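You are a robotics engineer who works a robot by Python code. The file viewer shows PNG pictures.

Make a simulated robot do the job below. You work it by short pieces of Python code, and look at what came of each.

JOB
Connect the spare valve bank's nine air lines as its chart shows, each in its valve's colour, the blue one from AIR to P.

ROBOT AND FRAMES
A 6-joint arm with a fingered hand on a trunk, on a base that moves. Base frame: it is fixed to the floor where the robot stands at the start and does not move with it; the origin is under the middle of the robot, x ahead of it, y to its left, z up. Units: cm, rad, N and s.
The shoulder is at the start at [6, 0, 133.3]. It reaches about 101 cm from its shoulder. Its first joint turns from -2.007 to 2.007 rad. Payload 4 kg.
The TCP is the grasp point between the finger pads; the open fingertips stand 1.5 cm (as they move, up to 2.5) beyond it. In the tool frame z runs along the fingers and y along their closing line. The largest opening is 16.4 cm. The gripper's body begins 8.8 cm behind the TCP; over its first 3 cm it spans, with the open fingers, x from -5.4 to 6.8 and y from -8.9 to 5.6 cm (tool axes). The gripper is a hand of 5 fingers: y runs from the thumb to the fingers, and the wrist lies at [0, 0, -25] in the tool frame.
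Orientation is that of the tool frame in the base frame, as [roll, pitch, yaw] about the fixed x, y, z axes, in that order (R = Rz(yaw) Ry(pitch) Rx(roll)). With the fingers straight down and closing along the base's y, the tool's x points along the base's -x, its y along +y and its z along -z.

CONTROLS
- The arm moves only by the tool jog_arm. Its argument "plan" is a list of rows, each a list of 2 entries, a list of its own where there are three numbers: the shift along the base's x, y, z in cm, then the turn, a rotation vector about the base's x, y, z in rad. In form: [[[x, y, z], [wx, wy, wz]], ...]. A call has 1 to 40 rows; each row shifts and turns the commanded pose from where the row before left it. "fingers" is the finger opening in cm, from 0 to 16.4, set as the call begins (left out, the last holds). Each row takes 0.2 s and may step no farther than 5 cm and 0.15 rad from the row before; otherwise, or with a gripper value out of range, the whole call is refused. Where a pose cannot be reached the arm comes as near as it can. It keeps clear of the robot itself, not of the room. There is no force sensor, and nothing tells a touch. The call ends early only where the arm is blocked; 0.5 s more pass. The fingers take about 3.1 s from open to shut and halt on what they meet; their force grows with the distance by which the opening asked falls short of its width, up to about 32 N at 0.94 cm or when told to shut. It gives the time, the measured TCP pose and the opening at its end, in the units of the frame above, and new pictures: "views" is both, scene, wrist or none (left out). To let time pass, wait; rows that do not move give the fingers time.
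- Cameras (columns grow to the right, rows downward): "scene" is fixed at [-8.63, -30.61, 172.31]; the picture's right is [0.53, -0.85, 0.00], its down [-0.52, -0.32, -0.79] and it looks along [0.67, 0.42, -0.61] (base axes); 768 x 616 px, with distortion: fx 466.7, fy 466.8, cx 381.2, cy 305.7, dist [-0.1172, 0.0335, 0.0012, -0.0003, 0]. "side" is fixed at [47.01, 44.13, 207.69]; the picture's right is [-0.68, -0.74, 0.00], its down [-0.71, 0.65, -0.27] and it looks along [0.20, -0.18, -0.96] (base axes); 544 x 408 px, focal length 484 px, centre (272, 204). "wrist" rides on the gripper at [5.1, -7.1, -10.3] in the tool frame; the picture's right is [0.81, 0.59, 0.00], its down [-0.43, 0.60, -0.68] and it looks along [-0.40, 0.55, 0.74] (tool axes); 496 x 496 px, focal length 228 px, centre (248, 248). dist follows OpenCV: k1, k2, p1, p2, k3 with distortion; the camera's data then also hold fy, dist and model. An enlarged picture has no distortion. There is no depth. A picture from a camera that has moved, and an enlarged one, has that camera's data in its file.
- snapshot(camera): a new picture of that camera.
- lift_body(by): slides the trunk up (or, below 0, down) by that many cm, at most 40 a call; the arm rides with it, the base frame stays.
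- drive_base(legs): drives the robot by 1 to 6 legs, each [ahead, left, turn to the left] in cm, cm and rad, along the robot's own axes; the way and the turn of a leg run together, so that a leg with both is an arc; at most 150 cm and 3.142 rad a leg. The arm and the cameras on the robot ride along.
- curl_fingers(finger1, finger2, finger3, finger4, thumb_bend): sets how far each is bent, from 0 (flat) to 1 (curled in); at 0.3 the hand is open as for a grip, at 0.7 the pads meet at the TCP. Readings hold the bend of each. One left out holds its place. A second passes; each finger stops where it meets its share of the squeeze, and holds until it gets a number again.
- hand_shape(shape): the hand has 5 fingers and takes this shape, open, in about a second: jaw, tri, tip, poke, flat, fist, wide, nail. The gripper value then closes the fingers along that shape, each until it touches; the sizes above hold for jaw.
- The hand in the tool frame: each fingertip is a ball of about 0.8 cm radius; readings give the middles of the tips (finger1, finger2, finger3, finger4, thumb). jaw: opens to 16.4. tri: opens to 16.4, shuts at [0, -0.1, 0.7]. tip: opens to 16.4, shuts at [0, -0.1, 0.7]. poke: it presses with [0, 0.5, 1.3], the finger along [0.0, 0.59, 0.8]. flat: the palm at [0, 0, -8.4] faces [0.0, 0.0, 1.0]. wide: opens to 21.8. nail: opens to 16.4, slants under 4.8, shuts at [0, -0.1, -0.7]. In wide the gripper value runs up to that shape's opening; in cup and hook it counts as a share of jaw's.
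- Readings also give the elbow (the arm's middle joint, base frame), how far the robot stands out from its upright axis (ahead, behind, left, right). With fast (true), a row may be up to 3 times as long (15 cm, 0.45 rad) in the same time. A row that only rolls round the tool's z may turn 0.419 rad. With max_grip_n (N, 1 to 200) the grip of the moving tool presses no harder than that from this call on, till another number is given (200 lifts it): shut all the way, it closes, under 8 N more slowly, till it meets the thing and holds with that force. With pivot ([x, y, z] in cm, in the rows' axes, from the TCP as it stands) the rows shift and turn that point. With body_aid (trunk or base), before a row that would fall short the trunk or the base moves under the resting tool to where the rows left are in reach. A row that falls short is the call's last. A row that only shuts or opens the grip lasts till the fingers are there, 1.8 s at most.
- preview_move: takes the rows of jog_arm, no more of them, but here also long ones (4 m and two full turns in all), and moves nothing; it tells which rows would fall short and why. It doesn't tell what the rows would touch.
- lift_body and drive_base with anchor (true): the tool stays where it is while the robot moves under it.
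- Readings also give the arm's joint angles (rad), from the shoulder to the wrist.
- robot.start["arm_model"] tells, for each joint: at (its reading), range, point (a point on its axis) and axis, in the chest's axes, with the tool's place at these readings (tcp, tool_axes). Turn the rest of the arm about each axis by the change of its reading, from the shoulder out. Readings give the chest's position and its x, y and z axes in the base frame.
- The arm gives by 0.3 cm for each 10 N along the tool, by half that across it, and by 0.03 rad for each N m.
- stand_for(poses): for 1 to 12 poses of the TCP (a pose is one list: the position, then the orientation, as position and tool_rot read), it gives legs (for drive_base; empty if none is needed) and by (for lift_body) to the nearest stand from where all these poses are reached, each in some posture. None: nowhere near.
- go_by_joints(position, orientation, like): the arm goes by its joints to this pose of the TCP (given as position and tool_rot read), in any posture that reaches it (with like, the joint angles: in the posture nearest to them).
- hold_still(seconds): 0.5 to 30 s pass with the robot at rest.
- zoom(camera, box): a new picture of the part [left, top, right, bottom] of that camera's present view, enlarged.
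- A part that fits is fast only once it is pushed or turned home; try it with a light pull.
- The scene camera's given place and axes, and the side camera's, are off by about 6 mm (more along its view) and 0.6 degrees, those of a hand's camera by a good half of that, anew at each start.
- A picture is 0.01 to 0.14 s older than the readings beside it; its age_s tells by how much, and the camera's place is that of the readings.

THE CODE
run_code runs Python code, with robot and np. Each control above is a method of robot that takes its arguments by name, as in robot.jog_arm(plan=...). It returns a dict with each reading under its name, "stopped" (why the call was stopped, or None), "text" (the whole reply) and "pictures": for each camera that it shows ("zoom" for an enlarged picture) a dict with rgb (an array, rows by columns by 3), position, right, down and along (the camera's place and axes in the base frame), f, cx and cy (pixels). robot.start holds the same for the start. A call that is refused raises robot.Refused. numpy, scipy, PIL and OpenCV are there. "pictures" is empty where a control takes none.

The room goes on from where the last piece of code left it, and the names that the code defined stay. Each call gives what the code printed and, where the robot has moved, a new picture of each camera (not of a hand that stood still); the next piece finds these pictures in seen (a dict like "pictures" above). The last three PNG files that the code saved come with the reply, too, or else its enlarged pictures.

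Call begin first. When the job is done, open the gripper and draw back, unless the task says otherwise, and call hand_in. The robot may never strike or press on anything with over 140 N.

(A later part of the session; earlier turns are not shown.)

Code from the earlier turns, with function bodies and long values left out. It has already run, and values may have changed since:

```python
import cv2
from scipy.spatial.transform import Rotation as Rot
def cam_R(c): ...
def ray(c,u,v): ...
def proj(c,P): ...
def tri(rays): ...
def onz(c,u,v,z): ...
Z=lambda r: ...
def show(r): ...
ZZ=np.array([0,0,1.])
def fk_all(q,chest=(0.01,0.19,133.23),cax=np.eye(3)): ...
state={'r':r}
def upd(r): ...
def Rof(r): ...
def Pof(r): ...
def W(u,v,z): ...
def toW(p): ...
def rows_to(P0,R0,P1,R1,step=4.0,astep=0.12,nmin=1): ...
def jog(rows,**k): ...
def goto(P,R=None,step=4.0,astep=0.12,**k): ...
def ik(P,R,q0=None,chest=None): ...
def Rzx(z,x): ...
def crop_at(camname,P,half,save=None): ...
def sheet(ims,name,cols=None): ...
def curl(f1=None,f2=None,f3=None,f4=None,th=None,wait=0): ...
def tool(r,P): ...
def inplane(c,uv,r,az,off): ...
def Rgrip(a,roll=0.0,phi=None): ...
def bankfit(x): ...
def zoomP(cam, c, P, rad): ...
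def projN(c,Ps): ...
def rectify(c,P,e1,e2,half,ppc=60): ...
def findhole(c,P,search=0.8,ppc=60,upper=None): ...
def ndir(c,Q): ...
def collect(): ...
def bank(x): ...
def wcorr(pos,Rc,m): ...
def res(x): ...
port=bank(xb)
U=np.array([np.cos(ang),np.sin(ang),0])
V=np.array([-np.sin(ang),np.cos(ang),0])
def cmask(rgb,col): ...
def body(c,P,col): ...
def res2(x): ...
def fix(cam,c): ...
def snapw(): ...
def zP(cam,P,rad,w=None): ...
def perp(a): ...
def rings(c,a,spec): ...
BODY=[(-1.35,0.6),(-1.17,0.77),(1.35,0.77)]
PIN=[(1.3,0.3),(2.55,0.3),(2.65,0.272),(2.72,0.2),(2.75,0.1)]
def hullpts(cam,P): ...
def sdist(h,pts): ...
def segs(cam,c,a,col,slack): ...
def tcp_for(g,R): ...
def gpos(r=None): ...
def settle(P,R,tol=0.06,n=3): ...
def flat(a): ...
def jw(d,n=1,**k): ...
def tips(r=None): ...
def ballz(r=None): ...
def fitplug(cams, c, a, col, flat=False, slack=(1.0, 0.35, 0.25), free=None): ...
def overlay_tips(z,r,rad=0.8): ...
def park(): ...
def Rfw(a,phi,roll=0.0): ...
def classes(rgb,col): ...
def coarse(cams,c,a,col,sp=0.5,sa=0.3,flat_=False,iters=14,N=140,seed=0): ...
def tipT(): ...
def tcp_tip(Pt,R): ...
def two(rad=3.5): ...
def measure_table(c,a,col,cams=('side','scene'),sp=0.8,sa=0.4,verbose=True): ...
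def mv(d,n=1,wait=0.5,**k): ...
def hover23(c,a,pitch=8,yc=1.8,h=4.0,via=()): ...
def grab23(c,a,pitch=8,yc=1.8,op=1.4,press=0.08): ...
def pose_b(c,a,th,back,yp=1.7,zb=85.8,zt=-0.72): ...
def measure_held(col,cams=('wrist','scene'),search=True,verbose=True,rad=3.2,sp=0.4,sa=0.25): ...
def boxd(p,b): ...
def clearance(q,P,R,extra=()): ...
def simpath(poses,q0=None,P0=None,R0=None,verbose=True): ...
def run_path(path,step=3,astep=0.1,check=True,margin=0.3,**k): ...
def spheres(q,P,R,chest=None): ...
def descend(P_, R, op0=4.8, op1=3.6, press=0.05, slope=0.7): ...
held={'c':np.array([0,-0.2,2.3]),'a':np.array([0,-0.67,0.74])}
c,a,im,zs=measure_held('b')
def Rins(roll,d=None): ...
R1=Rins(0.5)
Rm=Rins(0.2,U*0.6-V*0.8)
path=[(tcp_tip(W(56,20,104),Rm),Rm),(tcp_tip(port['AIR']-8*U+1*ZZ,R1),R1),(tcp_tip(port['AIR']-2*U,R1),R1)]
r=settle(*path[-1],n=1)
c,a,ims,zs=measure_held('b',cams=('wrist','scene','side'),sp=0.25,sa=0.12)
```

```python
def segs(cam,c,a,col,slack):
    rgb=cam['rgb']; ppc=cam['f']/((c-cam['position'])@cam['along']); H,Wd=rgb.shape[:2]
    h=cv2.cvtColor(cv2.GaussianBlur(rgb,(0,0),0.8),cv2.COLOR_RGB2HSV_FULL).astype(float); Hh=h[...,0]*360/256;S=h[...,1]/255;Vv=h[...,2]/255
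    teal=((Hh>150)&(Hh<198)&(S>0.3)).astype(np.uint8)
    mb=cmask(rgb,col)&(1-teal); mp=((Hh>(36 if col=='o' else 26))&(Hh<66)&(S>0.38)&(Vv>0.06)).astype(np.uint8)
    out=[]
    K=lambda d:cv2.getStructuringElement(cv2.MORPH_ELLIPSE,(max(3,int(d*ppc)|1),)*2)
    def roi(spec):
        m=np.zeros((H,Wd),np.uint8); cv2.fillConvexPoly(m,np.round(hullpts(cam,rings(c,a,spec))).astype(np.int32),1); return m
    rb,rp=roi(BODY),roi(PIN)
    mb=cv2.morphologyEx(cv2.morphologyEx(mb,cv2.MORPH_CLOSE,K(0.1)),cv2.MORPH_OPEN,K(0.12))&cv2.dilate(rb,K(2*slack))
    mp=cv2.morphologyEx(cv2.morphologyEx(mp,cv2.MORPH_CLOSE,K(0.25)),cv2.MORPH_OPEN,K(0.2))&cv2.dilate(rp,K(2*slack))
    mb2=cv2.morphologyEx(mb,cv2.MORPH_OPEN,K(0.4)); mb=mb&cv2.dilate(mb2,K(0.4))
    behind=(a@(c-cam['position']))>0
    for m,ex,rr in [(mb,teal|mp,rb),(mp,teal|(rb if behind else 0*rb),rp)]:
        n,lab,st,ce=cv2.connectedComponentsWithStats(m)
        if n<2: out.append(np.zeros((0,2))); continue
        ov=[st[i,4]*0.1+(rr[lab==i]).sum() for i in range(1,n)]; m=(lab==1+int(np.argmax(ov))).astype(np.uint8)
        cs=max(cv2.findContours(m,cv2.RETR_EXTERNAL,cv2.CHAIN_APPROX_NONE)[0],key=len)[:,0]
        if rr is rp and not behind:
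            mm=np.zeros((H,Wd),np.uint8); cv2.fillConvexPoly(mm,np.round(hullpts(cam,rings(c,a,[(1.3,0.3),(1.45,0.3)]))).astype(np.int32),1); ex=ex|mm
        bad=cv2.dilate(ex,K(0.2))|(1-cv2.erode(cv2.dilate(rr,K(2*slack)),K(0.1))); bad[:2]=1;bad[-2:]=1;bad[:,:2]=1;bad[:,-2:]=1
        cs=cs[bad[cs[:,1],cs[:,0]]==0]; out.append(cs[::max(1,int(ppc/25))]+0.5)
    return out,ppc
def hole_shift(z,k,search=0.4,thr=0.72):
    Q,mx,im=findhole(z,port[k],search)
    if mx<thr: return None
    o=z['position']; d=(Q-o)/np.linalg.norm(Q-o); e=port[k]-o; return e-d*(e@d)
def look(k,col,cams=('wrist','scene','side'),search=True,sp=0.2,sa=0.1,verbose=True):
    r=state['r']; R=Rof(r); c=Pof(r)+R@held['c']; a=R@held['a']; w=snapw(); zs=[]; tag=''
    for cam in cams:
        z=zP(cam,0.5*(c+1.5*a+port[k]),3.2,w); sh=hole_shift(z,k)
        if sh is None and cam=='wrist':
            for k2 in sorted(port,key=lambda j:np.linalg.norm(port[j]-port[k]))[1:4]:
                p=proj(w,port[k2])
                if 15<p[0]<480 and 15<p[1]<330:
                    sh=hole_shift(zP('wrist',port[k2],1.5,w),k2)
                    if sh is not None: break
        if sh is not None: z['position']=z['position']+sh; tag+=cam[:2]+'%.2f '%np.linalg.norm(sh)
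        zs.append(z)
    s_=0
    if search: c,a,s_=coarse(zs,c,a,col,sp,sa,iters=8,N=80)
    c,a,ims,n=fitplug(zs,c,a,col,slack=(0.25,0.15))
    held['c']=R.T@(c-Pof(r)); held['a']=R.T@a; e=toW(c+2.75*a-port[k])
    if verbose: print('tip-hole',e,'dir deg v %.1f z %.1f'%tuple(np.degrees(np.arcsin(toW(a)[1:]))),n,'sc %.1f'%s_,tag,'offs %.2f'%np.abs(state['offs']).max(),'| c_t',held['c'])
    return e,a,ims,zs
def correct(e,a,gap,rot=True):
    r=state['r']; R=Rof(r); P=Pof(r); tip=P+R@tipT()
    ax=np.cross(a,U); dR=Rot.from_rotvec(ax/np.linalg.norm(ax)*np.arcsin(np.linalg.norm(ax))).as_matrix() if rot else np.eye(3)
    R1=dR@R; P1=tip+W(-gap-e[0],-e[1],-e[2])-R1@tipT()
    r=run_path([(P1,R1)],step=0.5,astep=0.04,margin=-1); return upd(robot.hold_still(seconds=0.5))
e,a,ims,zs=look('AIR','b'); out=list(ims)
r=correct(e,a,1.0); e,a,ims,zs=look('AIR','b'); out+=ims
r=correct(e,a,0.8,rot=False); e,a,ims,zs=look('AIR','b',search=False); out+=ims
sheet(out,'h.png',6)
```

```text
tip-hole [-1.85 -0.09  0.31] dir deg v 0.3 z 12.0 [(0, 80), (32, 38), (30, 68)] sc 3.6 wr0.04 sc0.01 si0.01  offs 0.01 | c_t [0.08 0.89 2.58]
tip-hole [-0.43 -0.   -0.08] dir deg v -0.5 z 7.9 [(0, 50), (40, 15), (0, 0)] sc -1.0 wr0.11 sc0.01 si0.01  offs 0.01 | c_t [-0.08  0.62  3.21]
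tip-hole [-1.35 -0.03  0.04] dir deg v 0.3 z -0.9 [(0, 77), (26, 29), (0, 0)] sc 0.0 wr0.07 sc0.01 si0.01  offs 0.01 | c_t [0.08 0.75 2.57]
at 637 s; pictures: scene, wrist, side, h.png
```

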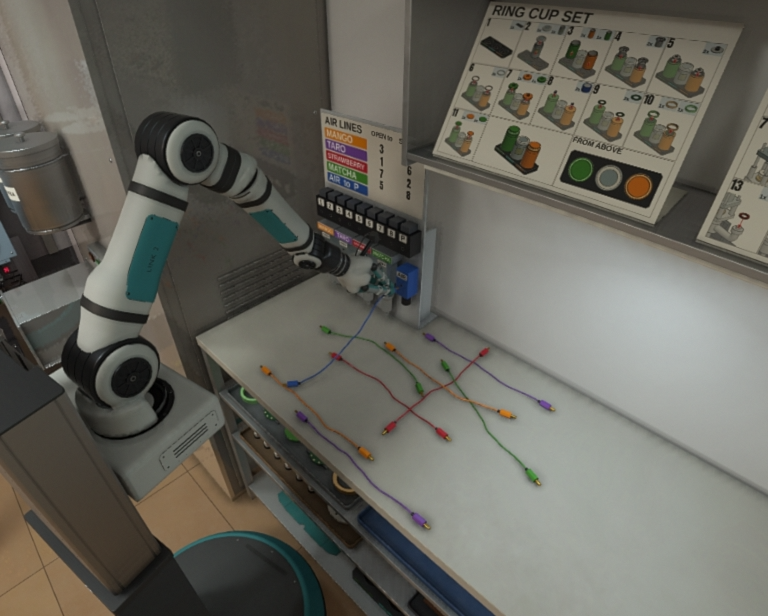

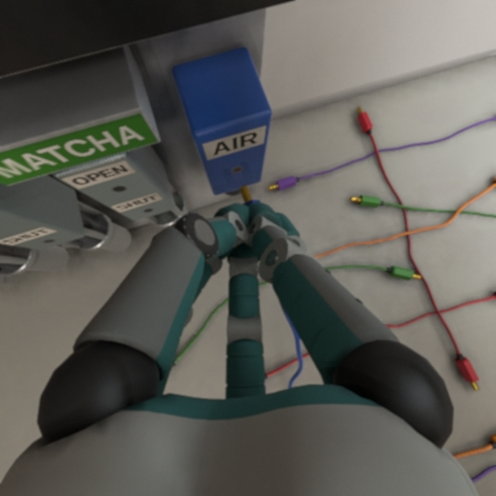

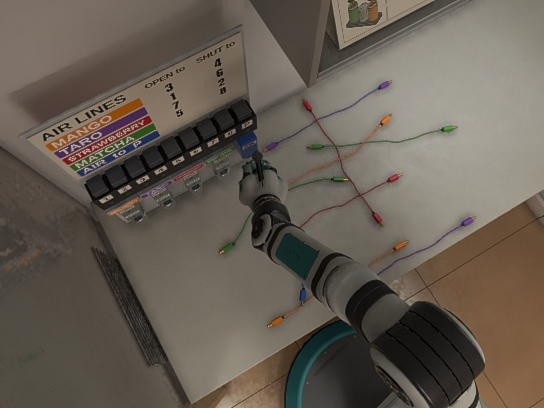

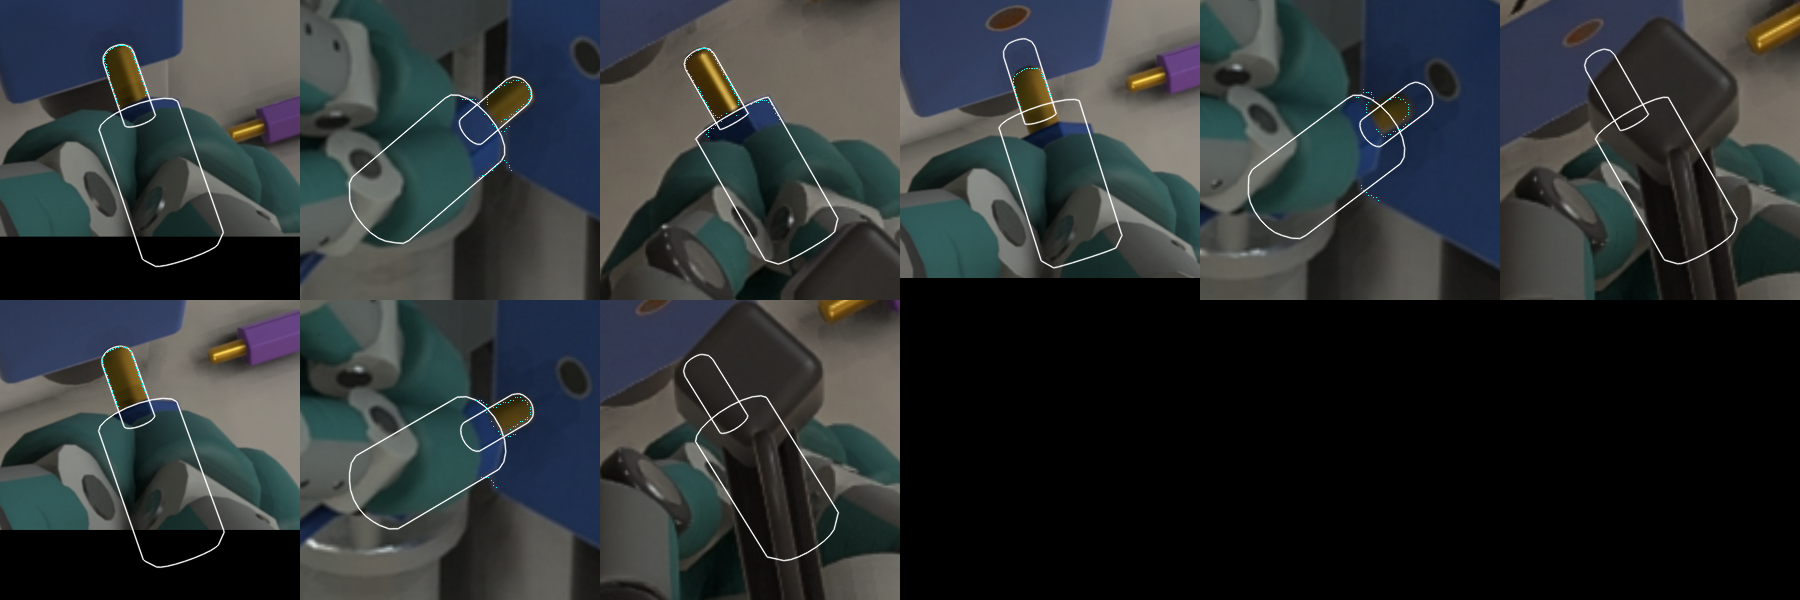

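```python
def portview(k,rad=2.6,cams=('wrist','scene'),size=330):
    w=snapw() if 'wrist' in cams else None; o=[]
    for cam in cams:
        P=port[k]-1.0*U; z=zP(cam,P,rad,w); ppc=z['f']/((P-z['position'])@z['along']); p=projN(z,P); sc_=size/(2*rad)/ppc
        o.append(cv2.warpAffine(z['rgb'],np.array([[sc_,0,size/2-sc_*p[0]],[0,sc_,size/2-sc_*p[1]]]),(size,size),flags=cv2.INTER_LINEAR))
    return o
out=[]; P0=Pof(r)
for d in [1.1,0.6,0.5,0.5]:
    r=mv(d*U,max(1,int(d/0.15))); print(toW(Pof(r)-P0),r['stopped'],r['fingertips']); out+=portview('AIR')
sheet(out,'h.png',4)
```

```text
[1.23 0.15 0.03] None [[0.72, -0.15, 1.06], [1.22, 0.93, 1.3], [-0.69, 0.52, 1.09], [-1.02, -0.5, 0.84], [0.04, -0.7, 0.78]]
[ 1.71 -0.01 -0.12] None [[0.72, -0.15, 1.06], [1.22, 0.93, 1.3], [-0.67, 0.6, 1.06], [-1.02, -0.5, 0.84], [0.04, -0.7, 0.78]]
[2.11 0.12 0.04] None [[0.72, -0.15, 1.06], [1.22, 0.93, 1.3], [-0.67, 0.6, 1.06], [-0.93, -0.4, 0.96], [0.04, -0.7, 0.78]]
[2.37 0.04 0.03] None [[0.72, -0.15, 1.06], [1.22, 0.93, 1.3], [-0.67, 0.6, 1.06], [-0.93, -0.4, 0.96], [0.04, -0.7, 0.78]]
at 649 s; pictures: scene, wrist, side, h.png
```

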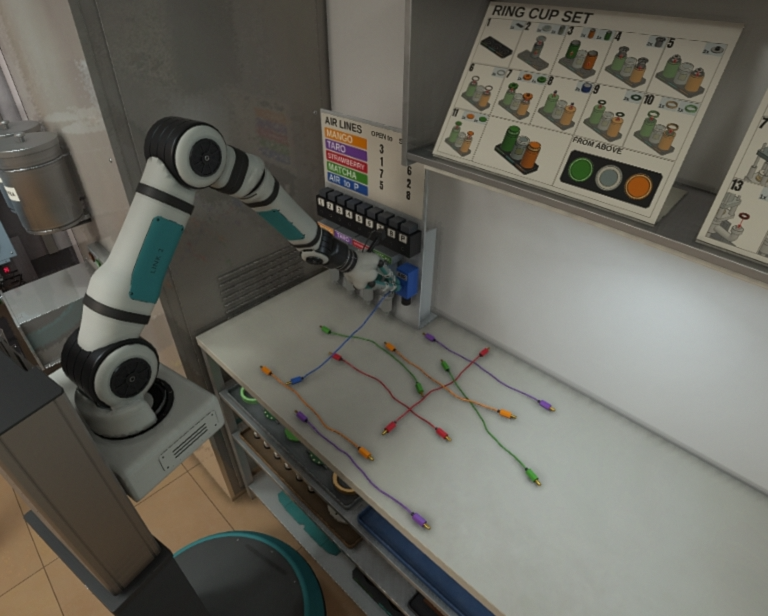

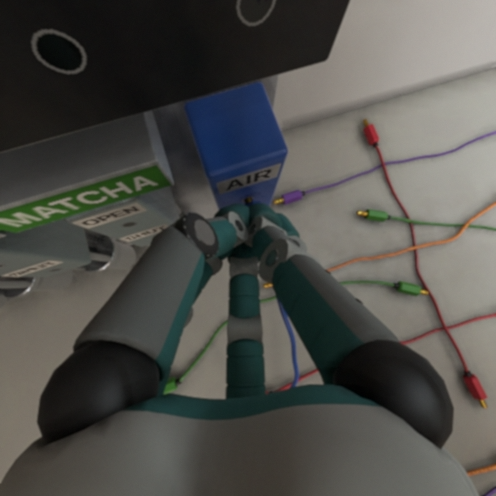

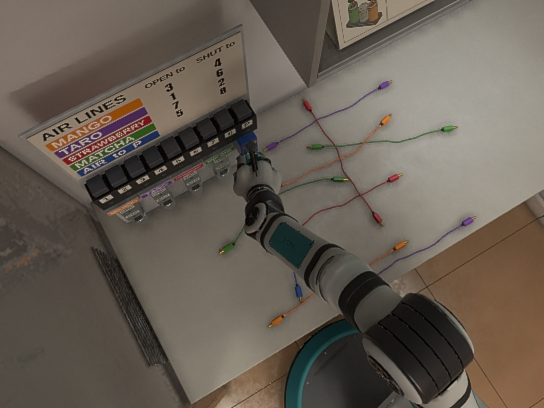

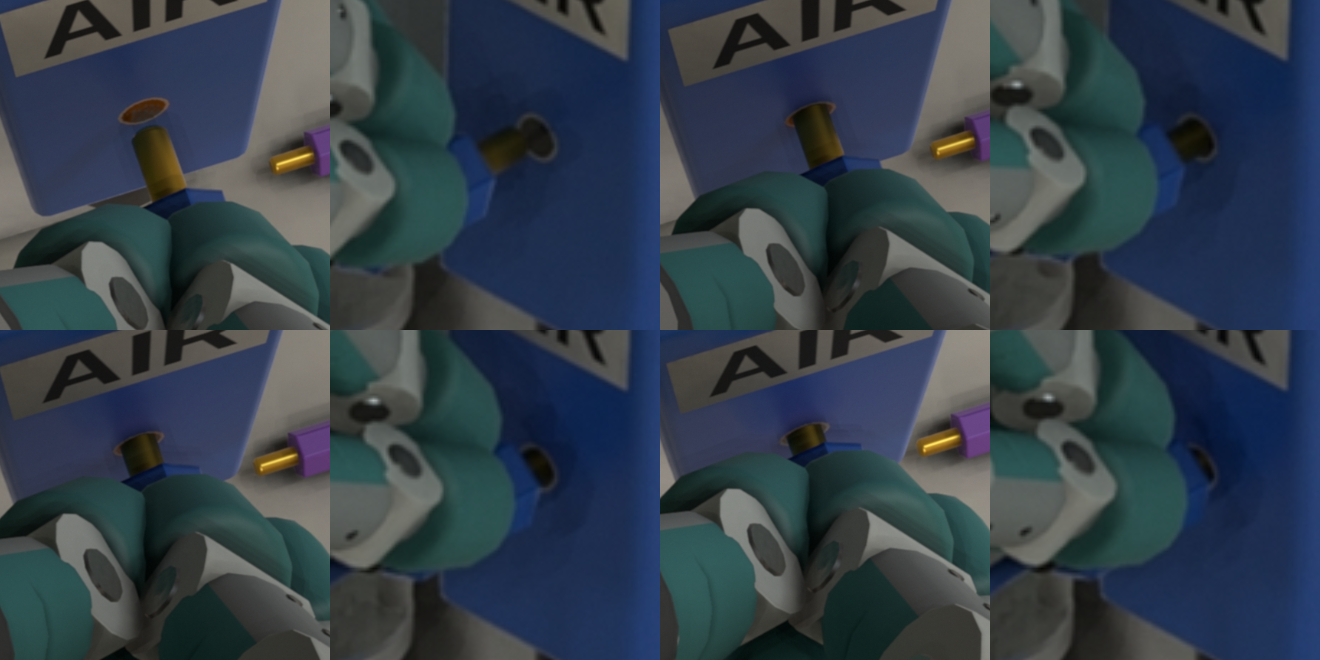

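```python
out=[]
for d in [0.3,0.3,0.25]:
    r=mv(d*U,2); print(toW(Pof(r)-P0),r['stopped'],r['fingertips']); out+=portview('AIR',2.0)
sheet(out,'h.png',6)
```

```text
[2.61 0.05 0.  ] None [[0.72, -0.15, 1.06], [1.22, 0.93, 1.3], [-0.67, 0.6, 1.06], [-0.93, -0.4, 0.96], [0.04, -0.7, 0.78]]
[3.11 0.25 0.03] None [[0.72, -0.15, 1.06], [1.22, 0.93, 1.3], [-0.67, 0.6, 1.06], [-0.93, -0.4, 0.96], [0.04, -0.7, 0.78]]
[3.2  0.01 0.02] None [[0.72, -0.15, 1.06], [1.22, 0.93, 1.3], [-0.76, 0.67, 1.15], [-0.93, -0.4, 0.96], [0.04, -0.7, 0.78]]
at 654 s; pictures: scene, wrist, side, h.png
```

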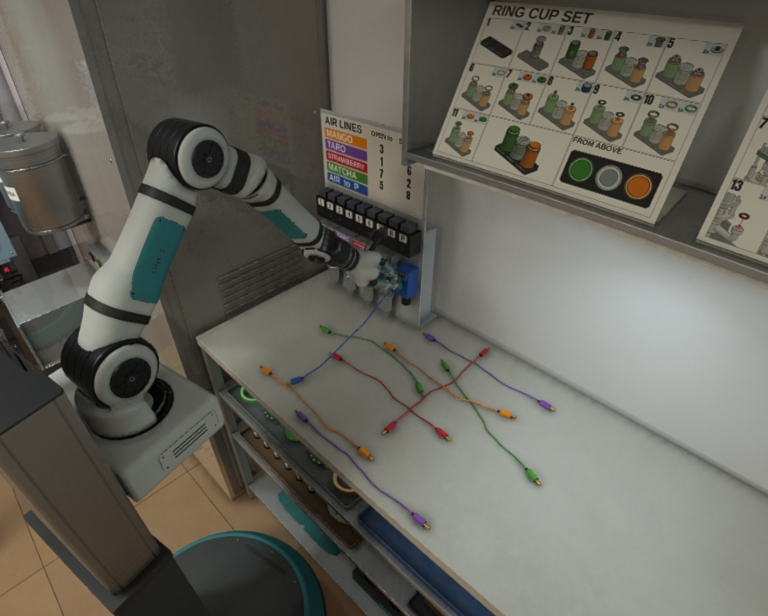

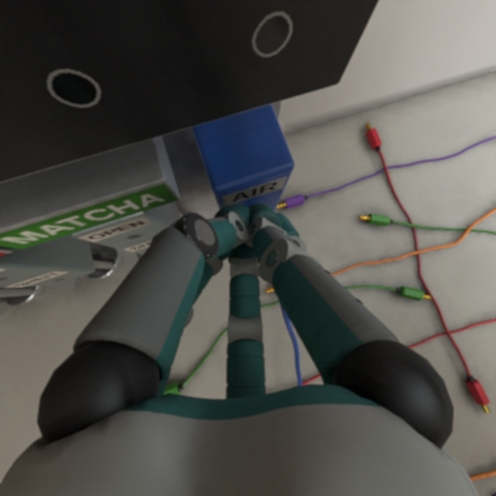

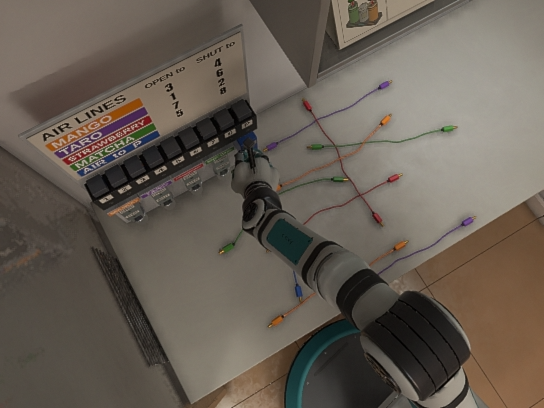

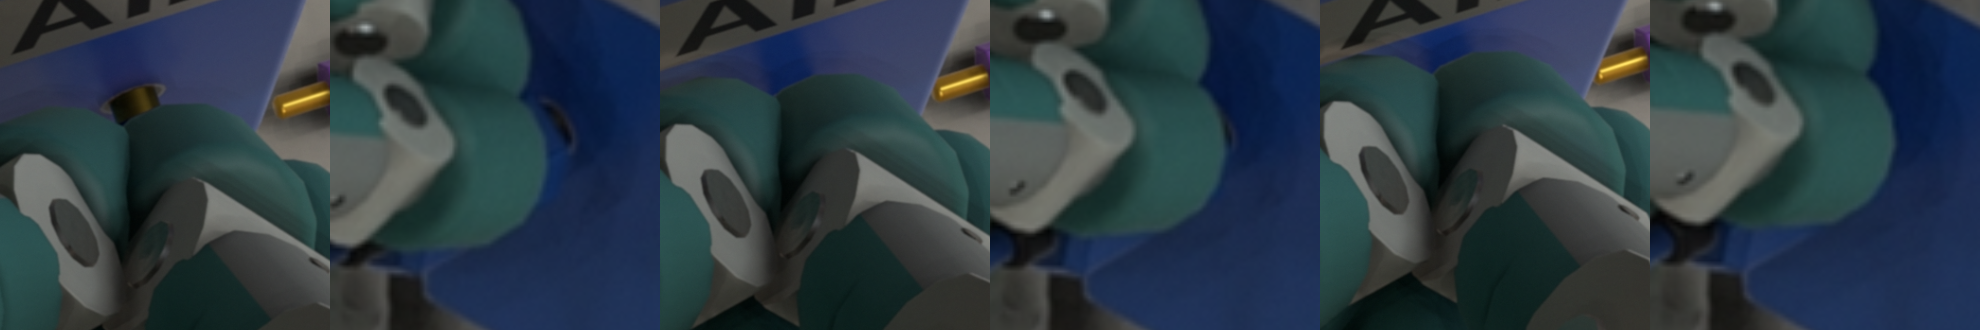

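```python
r=mv(-0.3*U,2)
r=mv([0,0,0],1,fingers=4.0)
r=mv(W(-4,0,1.0),8); show(r)
out=portview('AIR',3.5,('wrist','scene','side'),450)
sheet(out,'h.png',3)
```

```text
t 659.5 pos [76.27, 21.3, 104.45] rot [-2.361, -0.486, -1.676] w 4.08 stop None
  bend [0.6, 0.6, 0.6, 0.6, 0.6] tips [[2.65, -0.9, 0.7], [1.7, 2.34, 0.58], [-1.7, 2.38, 0.69], [-2.74, -0.86, 0.7], [0.07, -2.84, 0.71]]
  q [0.04, 0.496, 0.0, 2.019, -2.026, 0.431, -1.386]
at 660 s; pictures: scene, wrist, side, h.png
```

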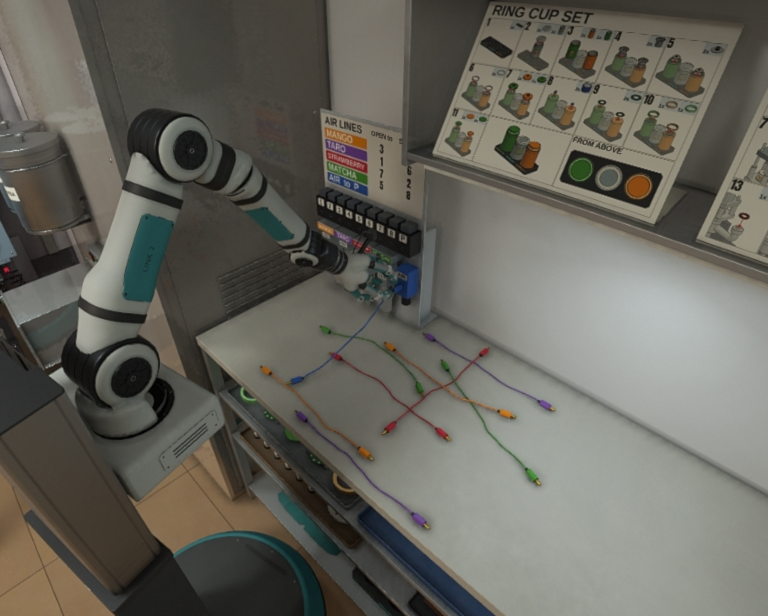

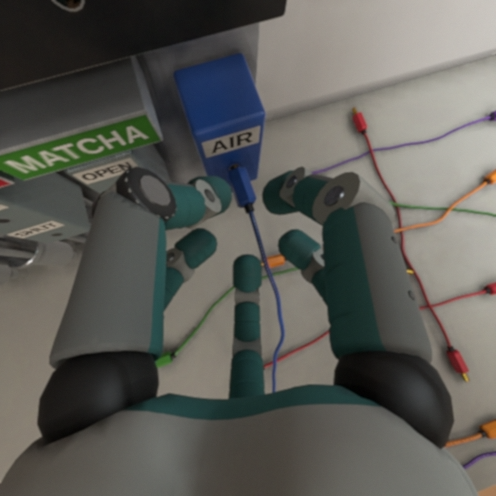

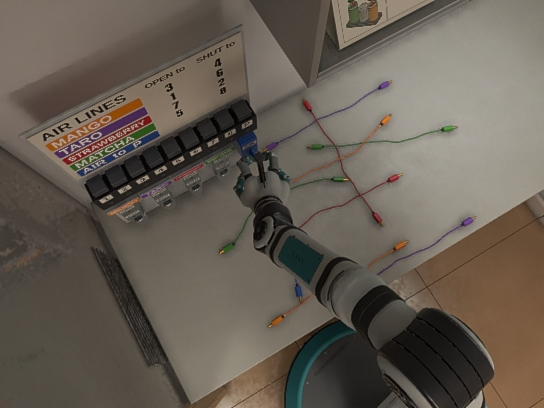

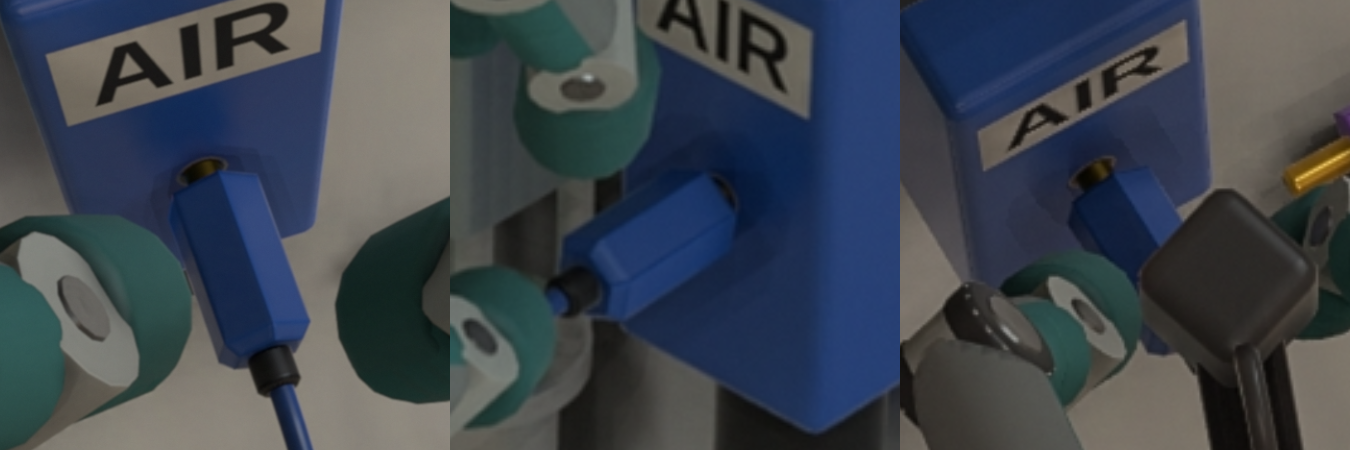

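```python
def gap_of(k,col,cams=('wrist','scene','side'),g0=0.3):
    w=snapw(); zs=[]
    for cam in cams:
        z=zP(cam,port[k]-1.2*U,3.0,w)
        if cam=='wrist':
            for k2 in sorted(port,key=lambda j:np.linalg.norm(port[j]-port[k]))[1:5]:
                p=proj(w,port[k2])
                if 15<p[0]<480 and 15<p[1]<330:
                    sh=hole_shift(zP('wrist',port[k2],1.5,w),k2)
                    if sh is not None: z['position']=z['position']+sh; break
        zs.append(z)
    ims=[]
    for z in zs:   # rectified strip through the plug's axis, with ticks at the face and the seated rear end
        d=port[k]-z['position']; e2=np.cross(U,d); e2/=np.linalg.norm(e2)
        im=rectify(z,port[k]-1.5*U,U,e2,2.3,70).copy(); N=im.shape[0]//2
        for s_,cl in [(1.5,(255,255,0)),(1.5-2.7,(255,255,0)),(1.5-3.3,(0,255,255))]:
            x=int(round(N+s_*70)); im[N-85:N-62,x]=cl; im[N+62:N+85,x]=cl
        ims.append(im[N-100:N+100])
    return ims
RING=np.array([0,0,0.9])
Rr=Rgrip(U,0.45,np.radians(25)); Pr=port['AIR']-(0.45+2.7+1.5)*U-Rr@RING
i0=gap_of('AIR','b')
r=run_path([(Pr,Rr)],step=1,astep=0.06); r=settle(Pr,Rr,n=1); show(r)
r=mv([0,0,0],1,fingers=0.4,max_grip_n=20); print(r['fingertips'],r['gripper_width'])
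out=portview('AIR',3.5); P0=Pof(r)
for d in [0.5,0.4,0.3,0.3]:
    r=mv(d*U,3); print(toW(Pof(r)-P0),r['stopped'],r['fingertips']); out+=portview('AIR',2.5)
sheet(i0+out,'h.png',5)
```

```text
t 662.6 pos [76.99, 20.45, 101.76] rot [-2.006, -0.446, -1.783] w 4.07 stop None
  bend [0.6, 0.6, 0.6, 0.6, 0.6] tips [[2.65, -0.9, 0.7], [1.7, 2.34, 0.58], [-1.7, 2.38, 0.69], [-2.74, -0.86, 0.7], [0.07, -2.84, 0.71]]
  q [0.082, 0.648, 0.0, 2.108, -2.724, 0.82, -0.651]
[[0.85, -0.17, 0.59], [0.51, 0.68, 0.48], [-0.58, 0.77, 0.54], [-0.91, -0.3, 0.67], [-0.01, -0.93, 0.64]] 0.63
[ 0.16 -0.05 -0.17] None [[0.85, -0.17, 0.59], [0.41, 0.71, 0.53], [-0.58, 0.7, 0.5], [-0.91, -0.3, 0.67], [-0.01, -0.93, 0.64]]
[ 0.41 -0.   -0.01] None [[0.85, -0.17, 0.59], [0.41, 0.71, 0.53], [-0.58, 0.7, 0.5], [-0.91, -0.3, 0.67], [0.03, -0.91, 0.64]]
[0.69 0.03 0.13] None [[0.85, -0.17, 0.59], [0.41, 0.71, 0.53], [-0.58, 0.7, 0.5], [-0.91, -0.3, 0.67], [0.01, -0.86, 0.55]]
[ 0.77 -0.17  0.05] None [[0.69, -0.21, 0.47], [0.41, 0.71, 0.53], [-0.58, 0.7, 0.5], [-0.91, -0.3, 0.67], [-0.01, -0.93, 0.63]]
at 671 s; pictures: scene, wrist, side, h.png
```

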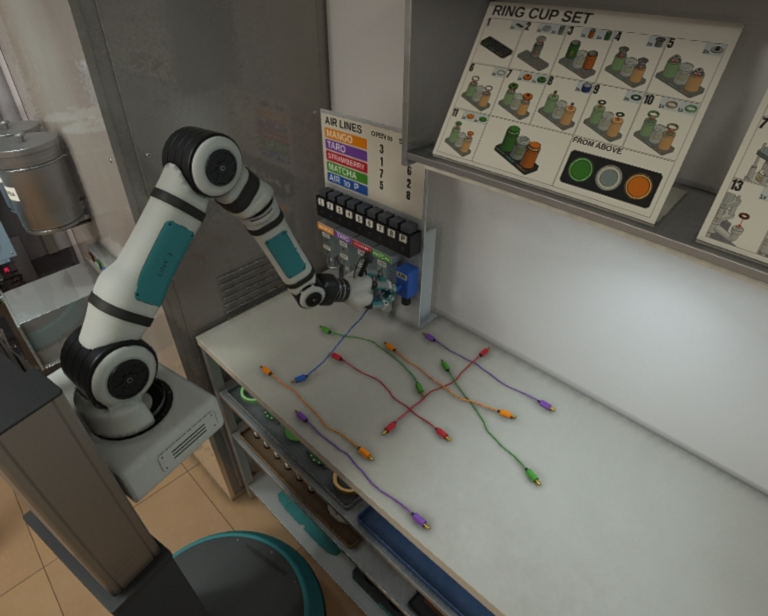

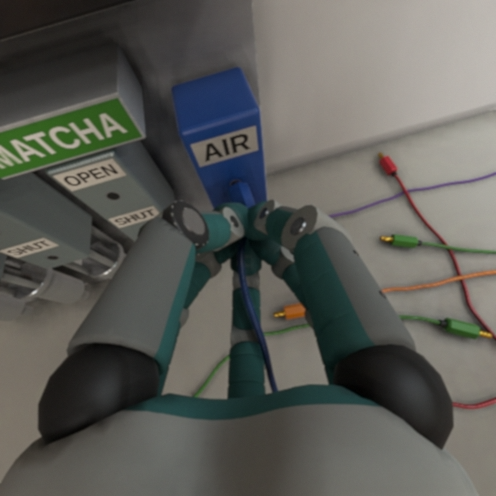

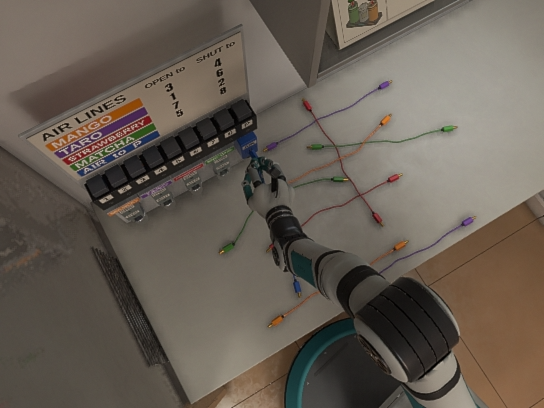

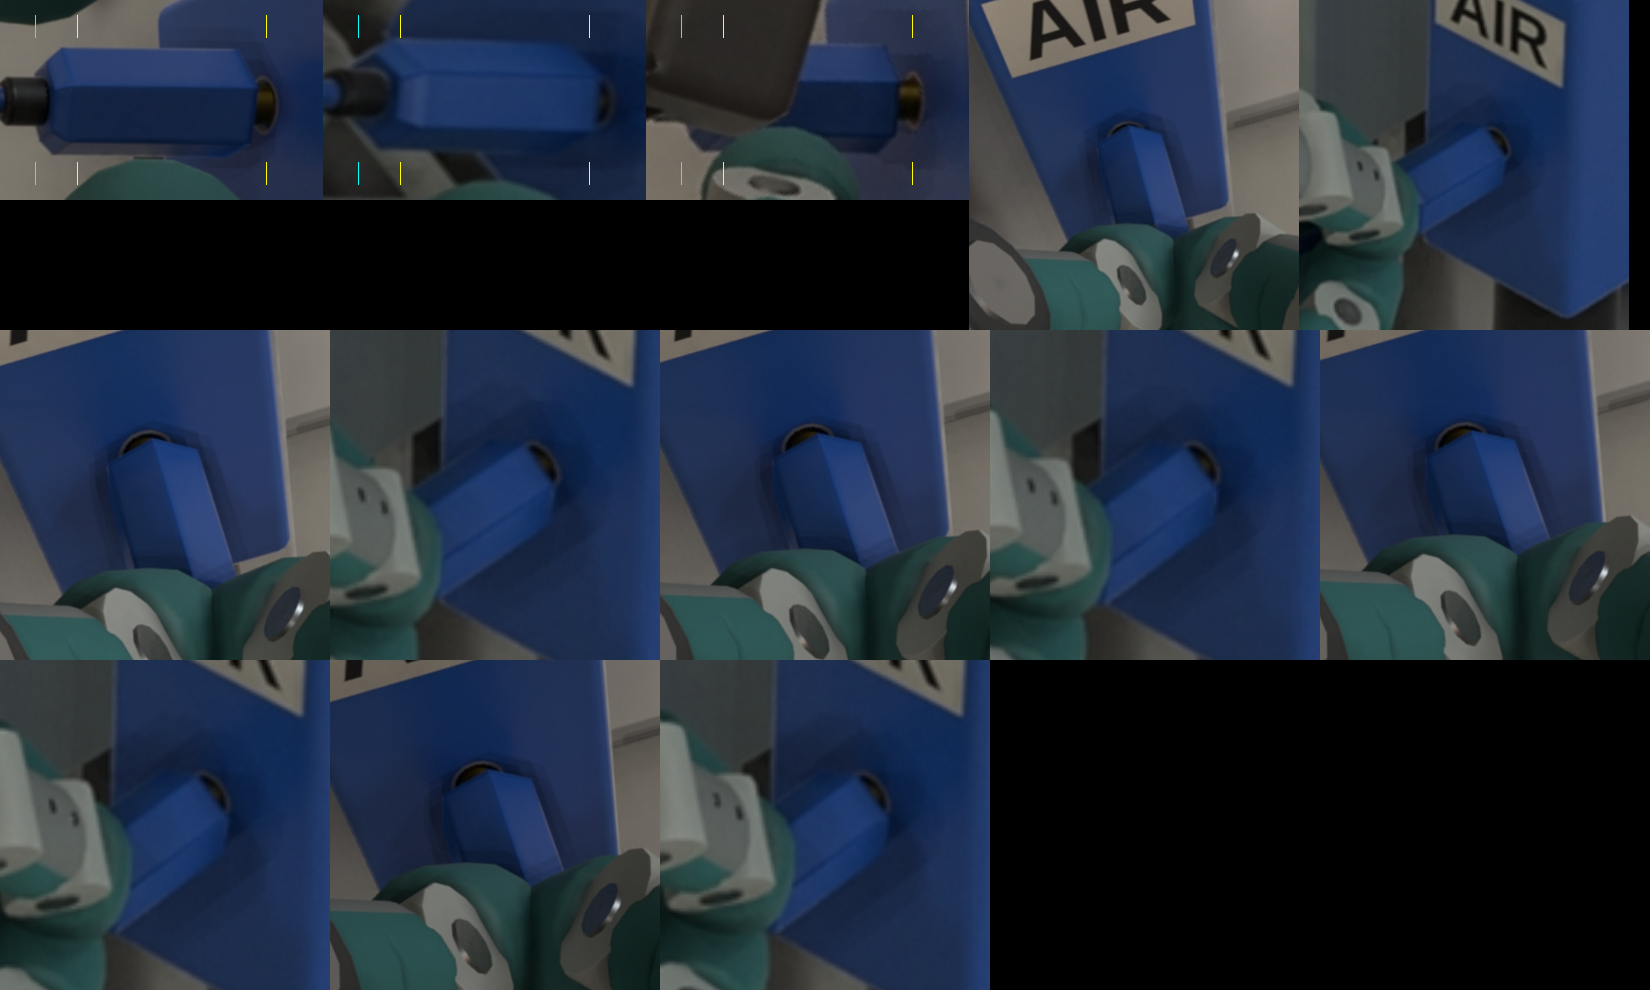

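```python
out=[]
for d in [-0.7,-0.3,-0.3,-0.3]:
    r=mv(d*U,3); print(toW(Pof(r)-P0),r['stopped'],r['fingertips']); out+=gap_of('AIR','b',('wrist','side'))
sheet(out,'h.png',4)
```

```text
[ 0.49 -0.09 -0.09] None [[0.86, -0.37, 0.54], [0.41, 0.71, 0.53], [-0.58, 0.6, 0.49], [-0.91, -0.3, 0.67], [-0.01, -0.93, 0.63]]
[ 0.35 -0.06 -0.07] None [[0.86, -0.37, 0.54], [0.41, 0.71, 0.53], [-0.59, 0.72, 0.5], [-0.91, -0.3, 0.67], [-0.01, -0.93, 0.63]]
[ 0.22 -0.06 -0.07] None [[0.8, -0.22, 0.67], [0.53, 0.7, 0.5], [-0.59, 0.72, 0.5], [-0.91, -0.3, 0.67], [-0.01, -0.93, 0.63]]
[-0.12 -0.19  0.03] None [[0.8, -0.22, 0.67], [0.5, 0.78, 0.56], [-0.64, 0.89, 0.62], [-0.94, -0.4, 0.63], [0.0, -1.0, 0.63]]
at 678 s; pictures: scene, wrist, side, h.png
```

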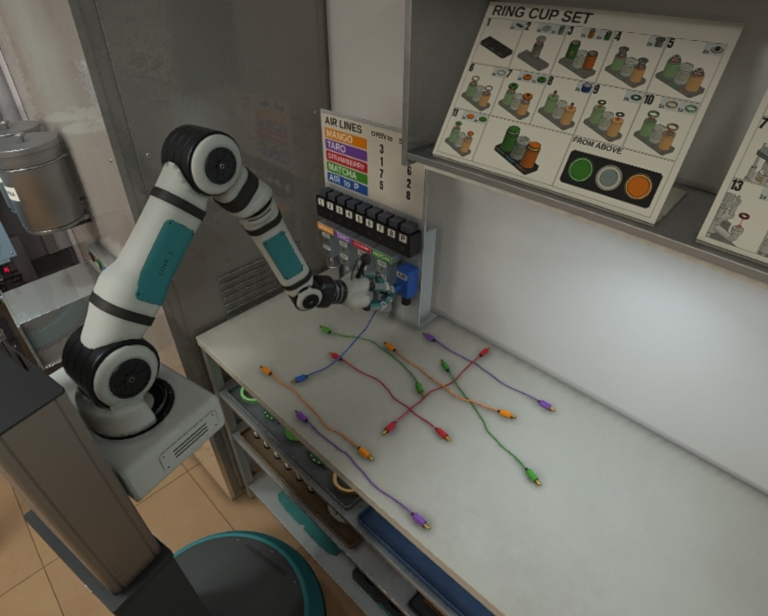

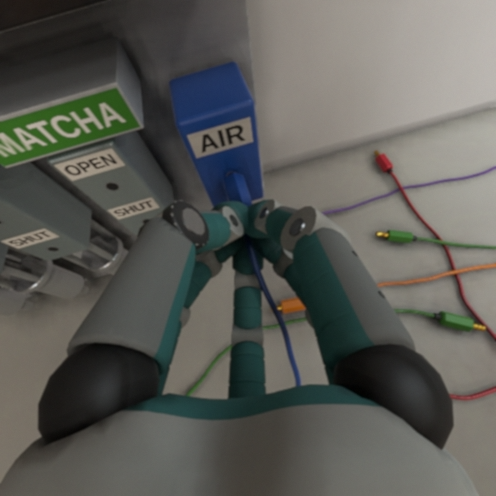

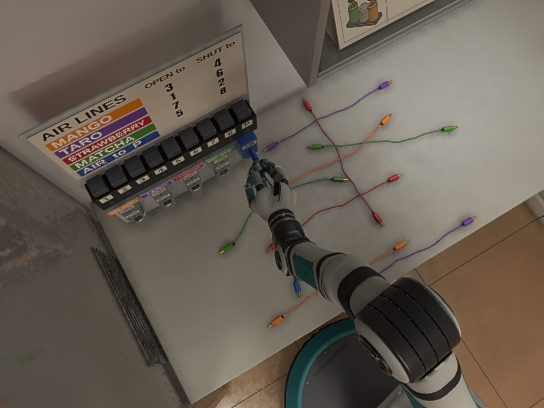

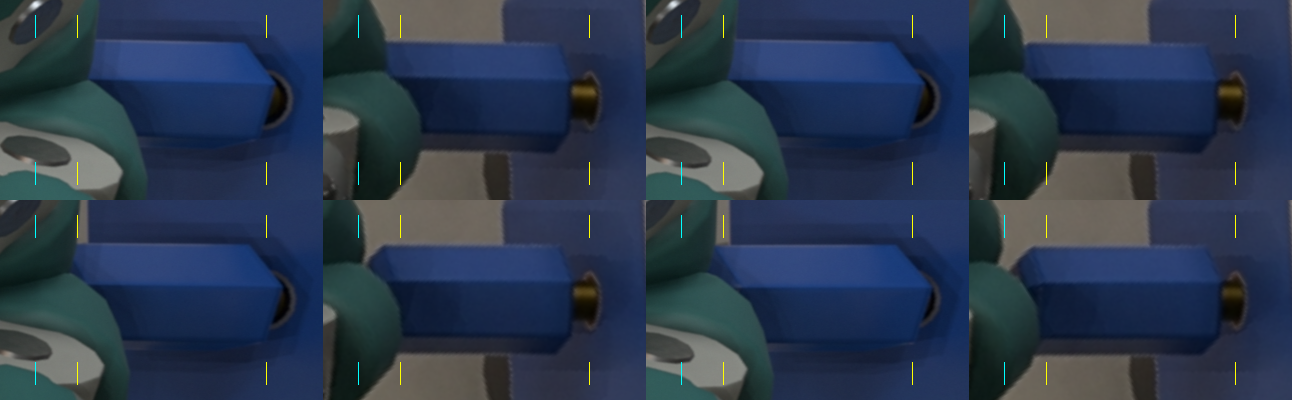

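```python
r=mv([0,0,0],1,fingers=3.0)
Pc=port['AIR']-(0.4+1.35+0.35)*U-Rr@np.array([0,0,0.7])
r=goto(Pc,Rr,step=0.7); r=settle(Pc,Rr,n=2,tol=0.08)
r=mv([0,0,0],1,fingers=0,max_grip_n=20); print(r['fingertips'],r['gripper_width'])
P0=Pof(r); out=gap_of('AIR','b',('wrist','side'))
for d in [-0.15,-0.15,-0.15]:
    r=mv(d*U,2); print(toW(Pof(r)-P0),r['stopped'],r['fingertips']); out+=gap_of('AIR','b',('wrist','side'))
sheet(out,'h.png',4)
```

```text
[[1.18, -0.48, 0.59], [0.85, 1.1, 0.73], [-0.82, 0.98, 0.61], [-1.08, -0.43, 0.55], [0.0, -1.18, 0.66]] 1.01
[-0.05 -0.01 -0.03] None [[1.18, -0.48, 0.59], [0.85, 0.98, 0.62], [-0.82, 0.98, 0.61], [-1.08, -0.43, 0.55], [0.0, -1.18, 0.66]]
[-0.11 -0.19 -0.14] None [[1.18, -0.48, 0.59], [0.85, 0.98, 0.62], [-0.82, 0.98, 0.61], [-1.08, -0.43, 0.55], [0.0, -1.18, 0.66]]
[-0.23 -0.16 -0.19] None [[1.18, -0.48, 0.59], [0.85, 0.98, 0.62], [-0.82, 0.98, 0.61], [-0.93, -0.32, 0.58], [0.0, -1.18, 0.66]]
at 689 s; pictures: scene, wrist, side, h.png
```

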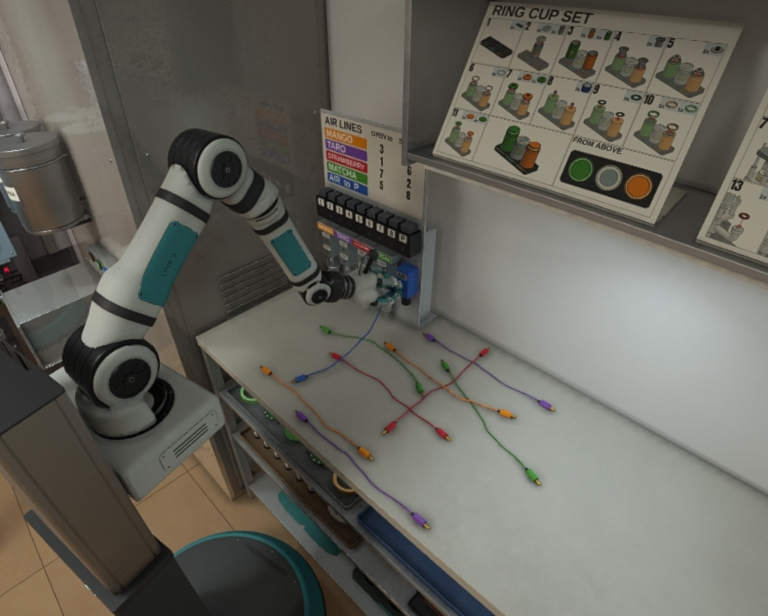

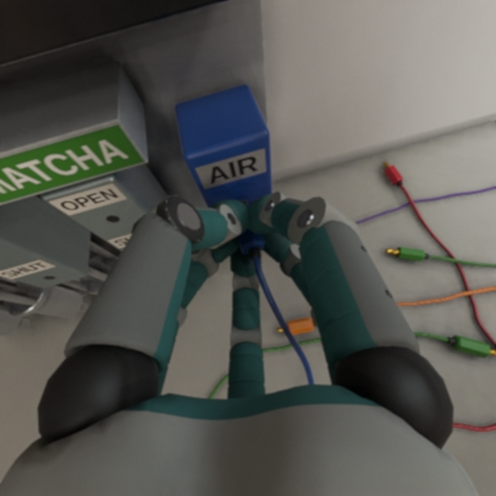

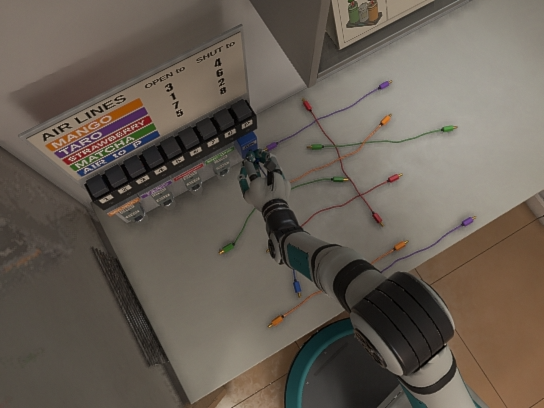

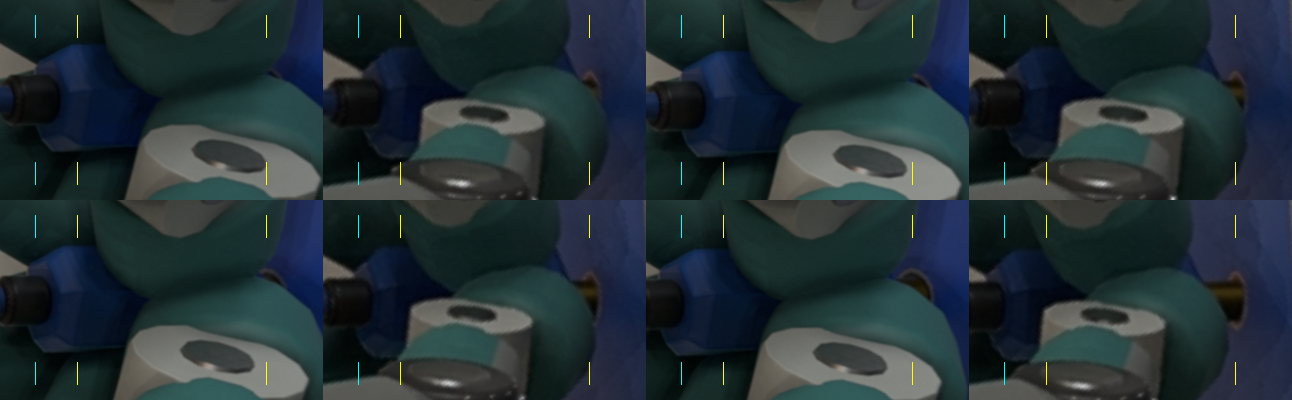

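```python
out=[]
r=mv([0,0,0],1,fingers=0,max_grip_n=30)
for d in [0.45,0.3,0.3,0.3,0.3]:
    r=mv(d*U,3); print(toW(Pof(r)-P0),r['stopped'],r['fingertips']); out+=gap_of('AIR','b',('wrist','side'))
sheet(out,'h.png',4)
```

```text
[-0.15 -0.1  -0.1 ] None [[1.12, -0.34, 0.49], [0.85, 0.98, 0.62], [-0.77, 0.98, 0.54], [-0.93, -0.32, 0.58], [-0.04, -1.14, 0.54]]
[ 0.01 -0.25 -0.05] None [[1.12, -0.34, 0.49], [0.85, 0.98, 0.62], [-0.77, 0.98, 0.54], [-0.93, -0.32, 0.58], [-0.04, -1.14, 0.54]]
[ 0.13 -0.13 -0.07] None [[1.12, -0.34, 0.49], [0.85, 0.98, 0.62], [-0.77, 0.98, 0.54], [-0.93, -0.32, 0.58], [-0.04, -1.14, 0.54]]
[ 0.49 -0.31 -0.14] None [[1.12, -0.34, 0.49], [0.88, 1.02, 0.69], [-0.77, 0.98, 0.54], [-0.93, -0.32, 0.58], [-0.04, -1.14, 0.54]]
[ 0.59 -0.2  -0.14] None [[1.12, -0.34, 0.49], [0.88, 1.02, 0.69], [-0.77, 0.98, 0.54], [-0.93, -0.32, 0.58], [-0.04, -1.14, 0.54]]
at 697 s; pictures: scene, wrist, side, h.png
```

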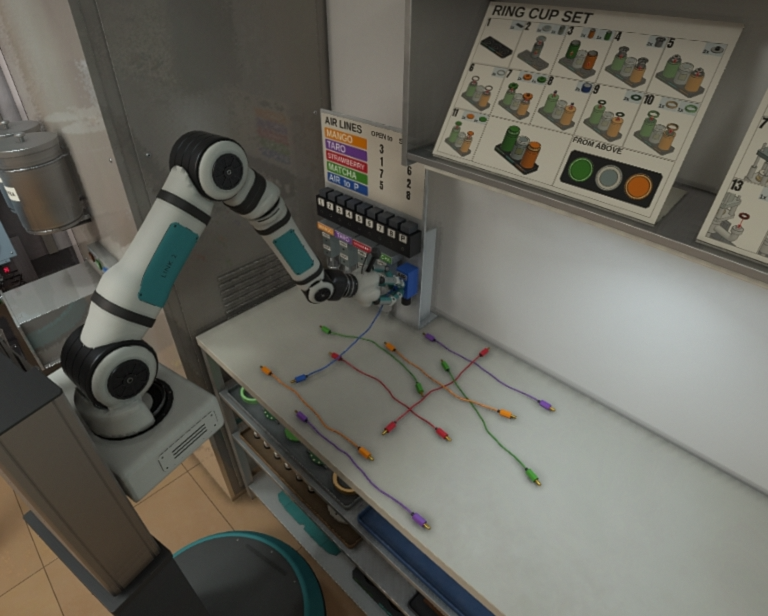

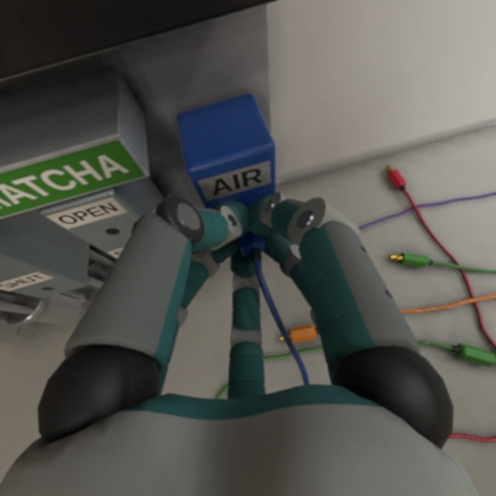

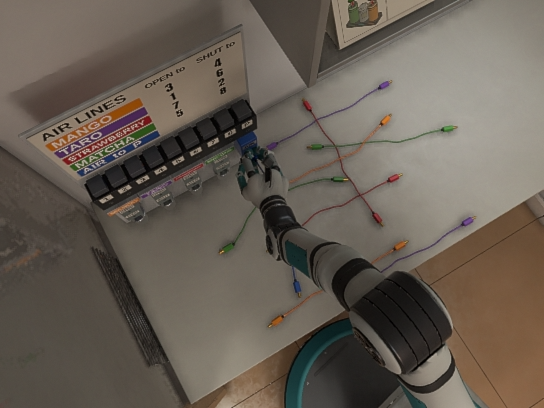

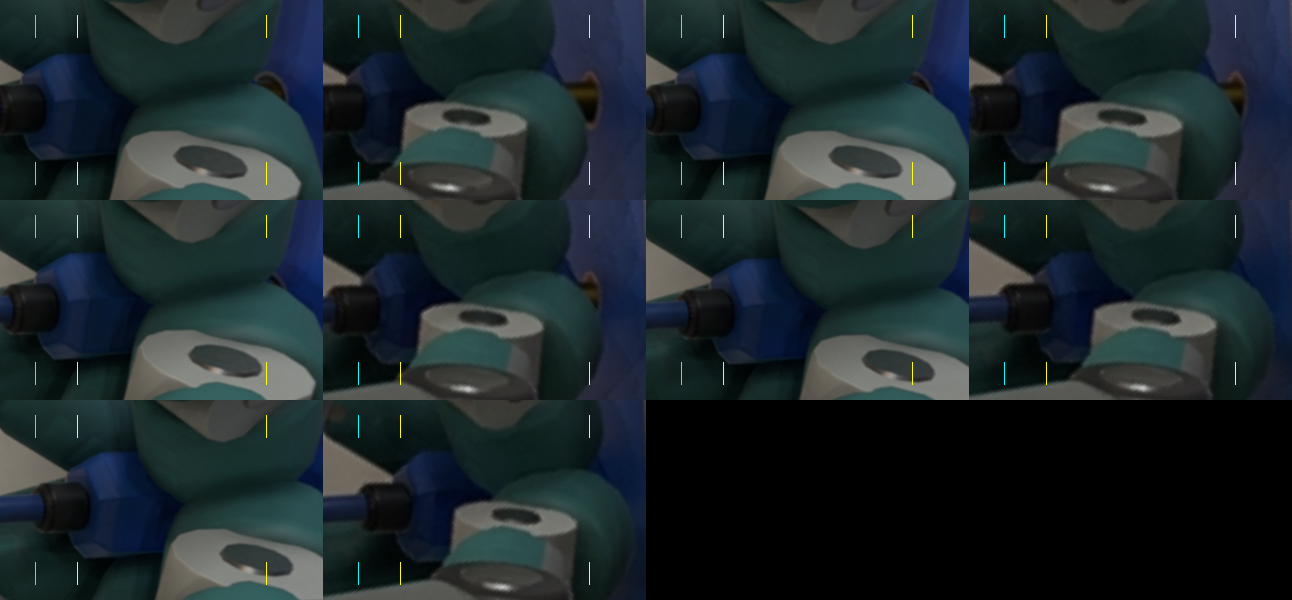

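```python
out=[]
for d in [-0.75,-0.2,-0.15]:
    r=mv(d*U,3); print(toW(Pof(r)-P0),r['stopped'],r['fingertips']); out+=gap_of('AIR','b',('wrist','side'))
sheet(out,'h.png',6)
```

```text
[ 0.54 -0.2  -0.15] None [[1.12, -0.34, 0.49], [0.93, 1.05, 0.61], [-0.77, 0.98, 0.54], [-0.93, -0.32, 0.58], [-0.04, -1.14, 0.54]]
[ 0.55 -0.22 -0.06] None [[1.12, -0.34, 0.49], [0.93, 1.05, 0.61], [-0.77, 0.98, 0.54], [-0.93, -0.32, 0.58], [-0.04, -1.14, 0.54]]
[ 0.52 -0.23 -0.05] None [[1.02, -0.42, 0.57], [0.93, 1.05, 0.61], [-0.81, 0.91, 0.56], [-0.93, -0.32, 0.58], [-0.04, -1.14, 0.54]]
at 701 s; pictures: scene, wrist, side, h.png
```

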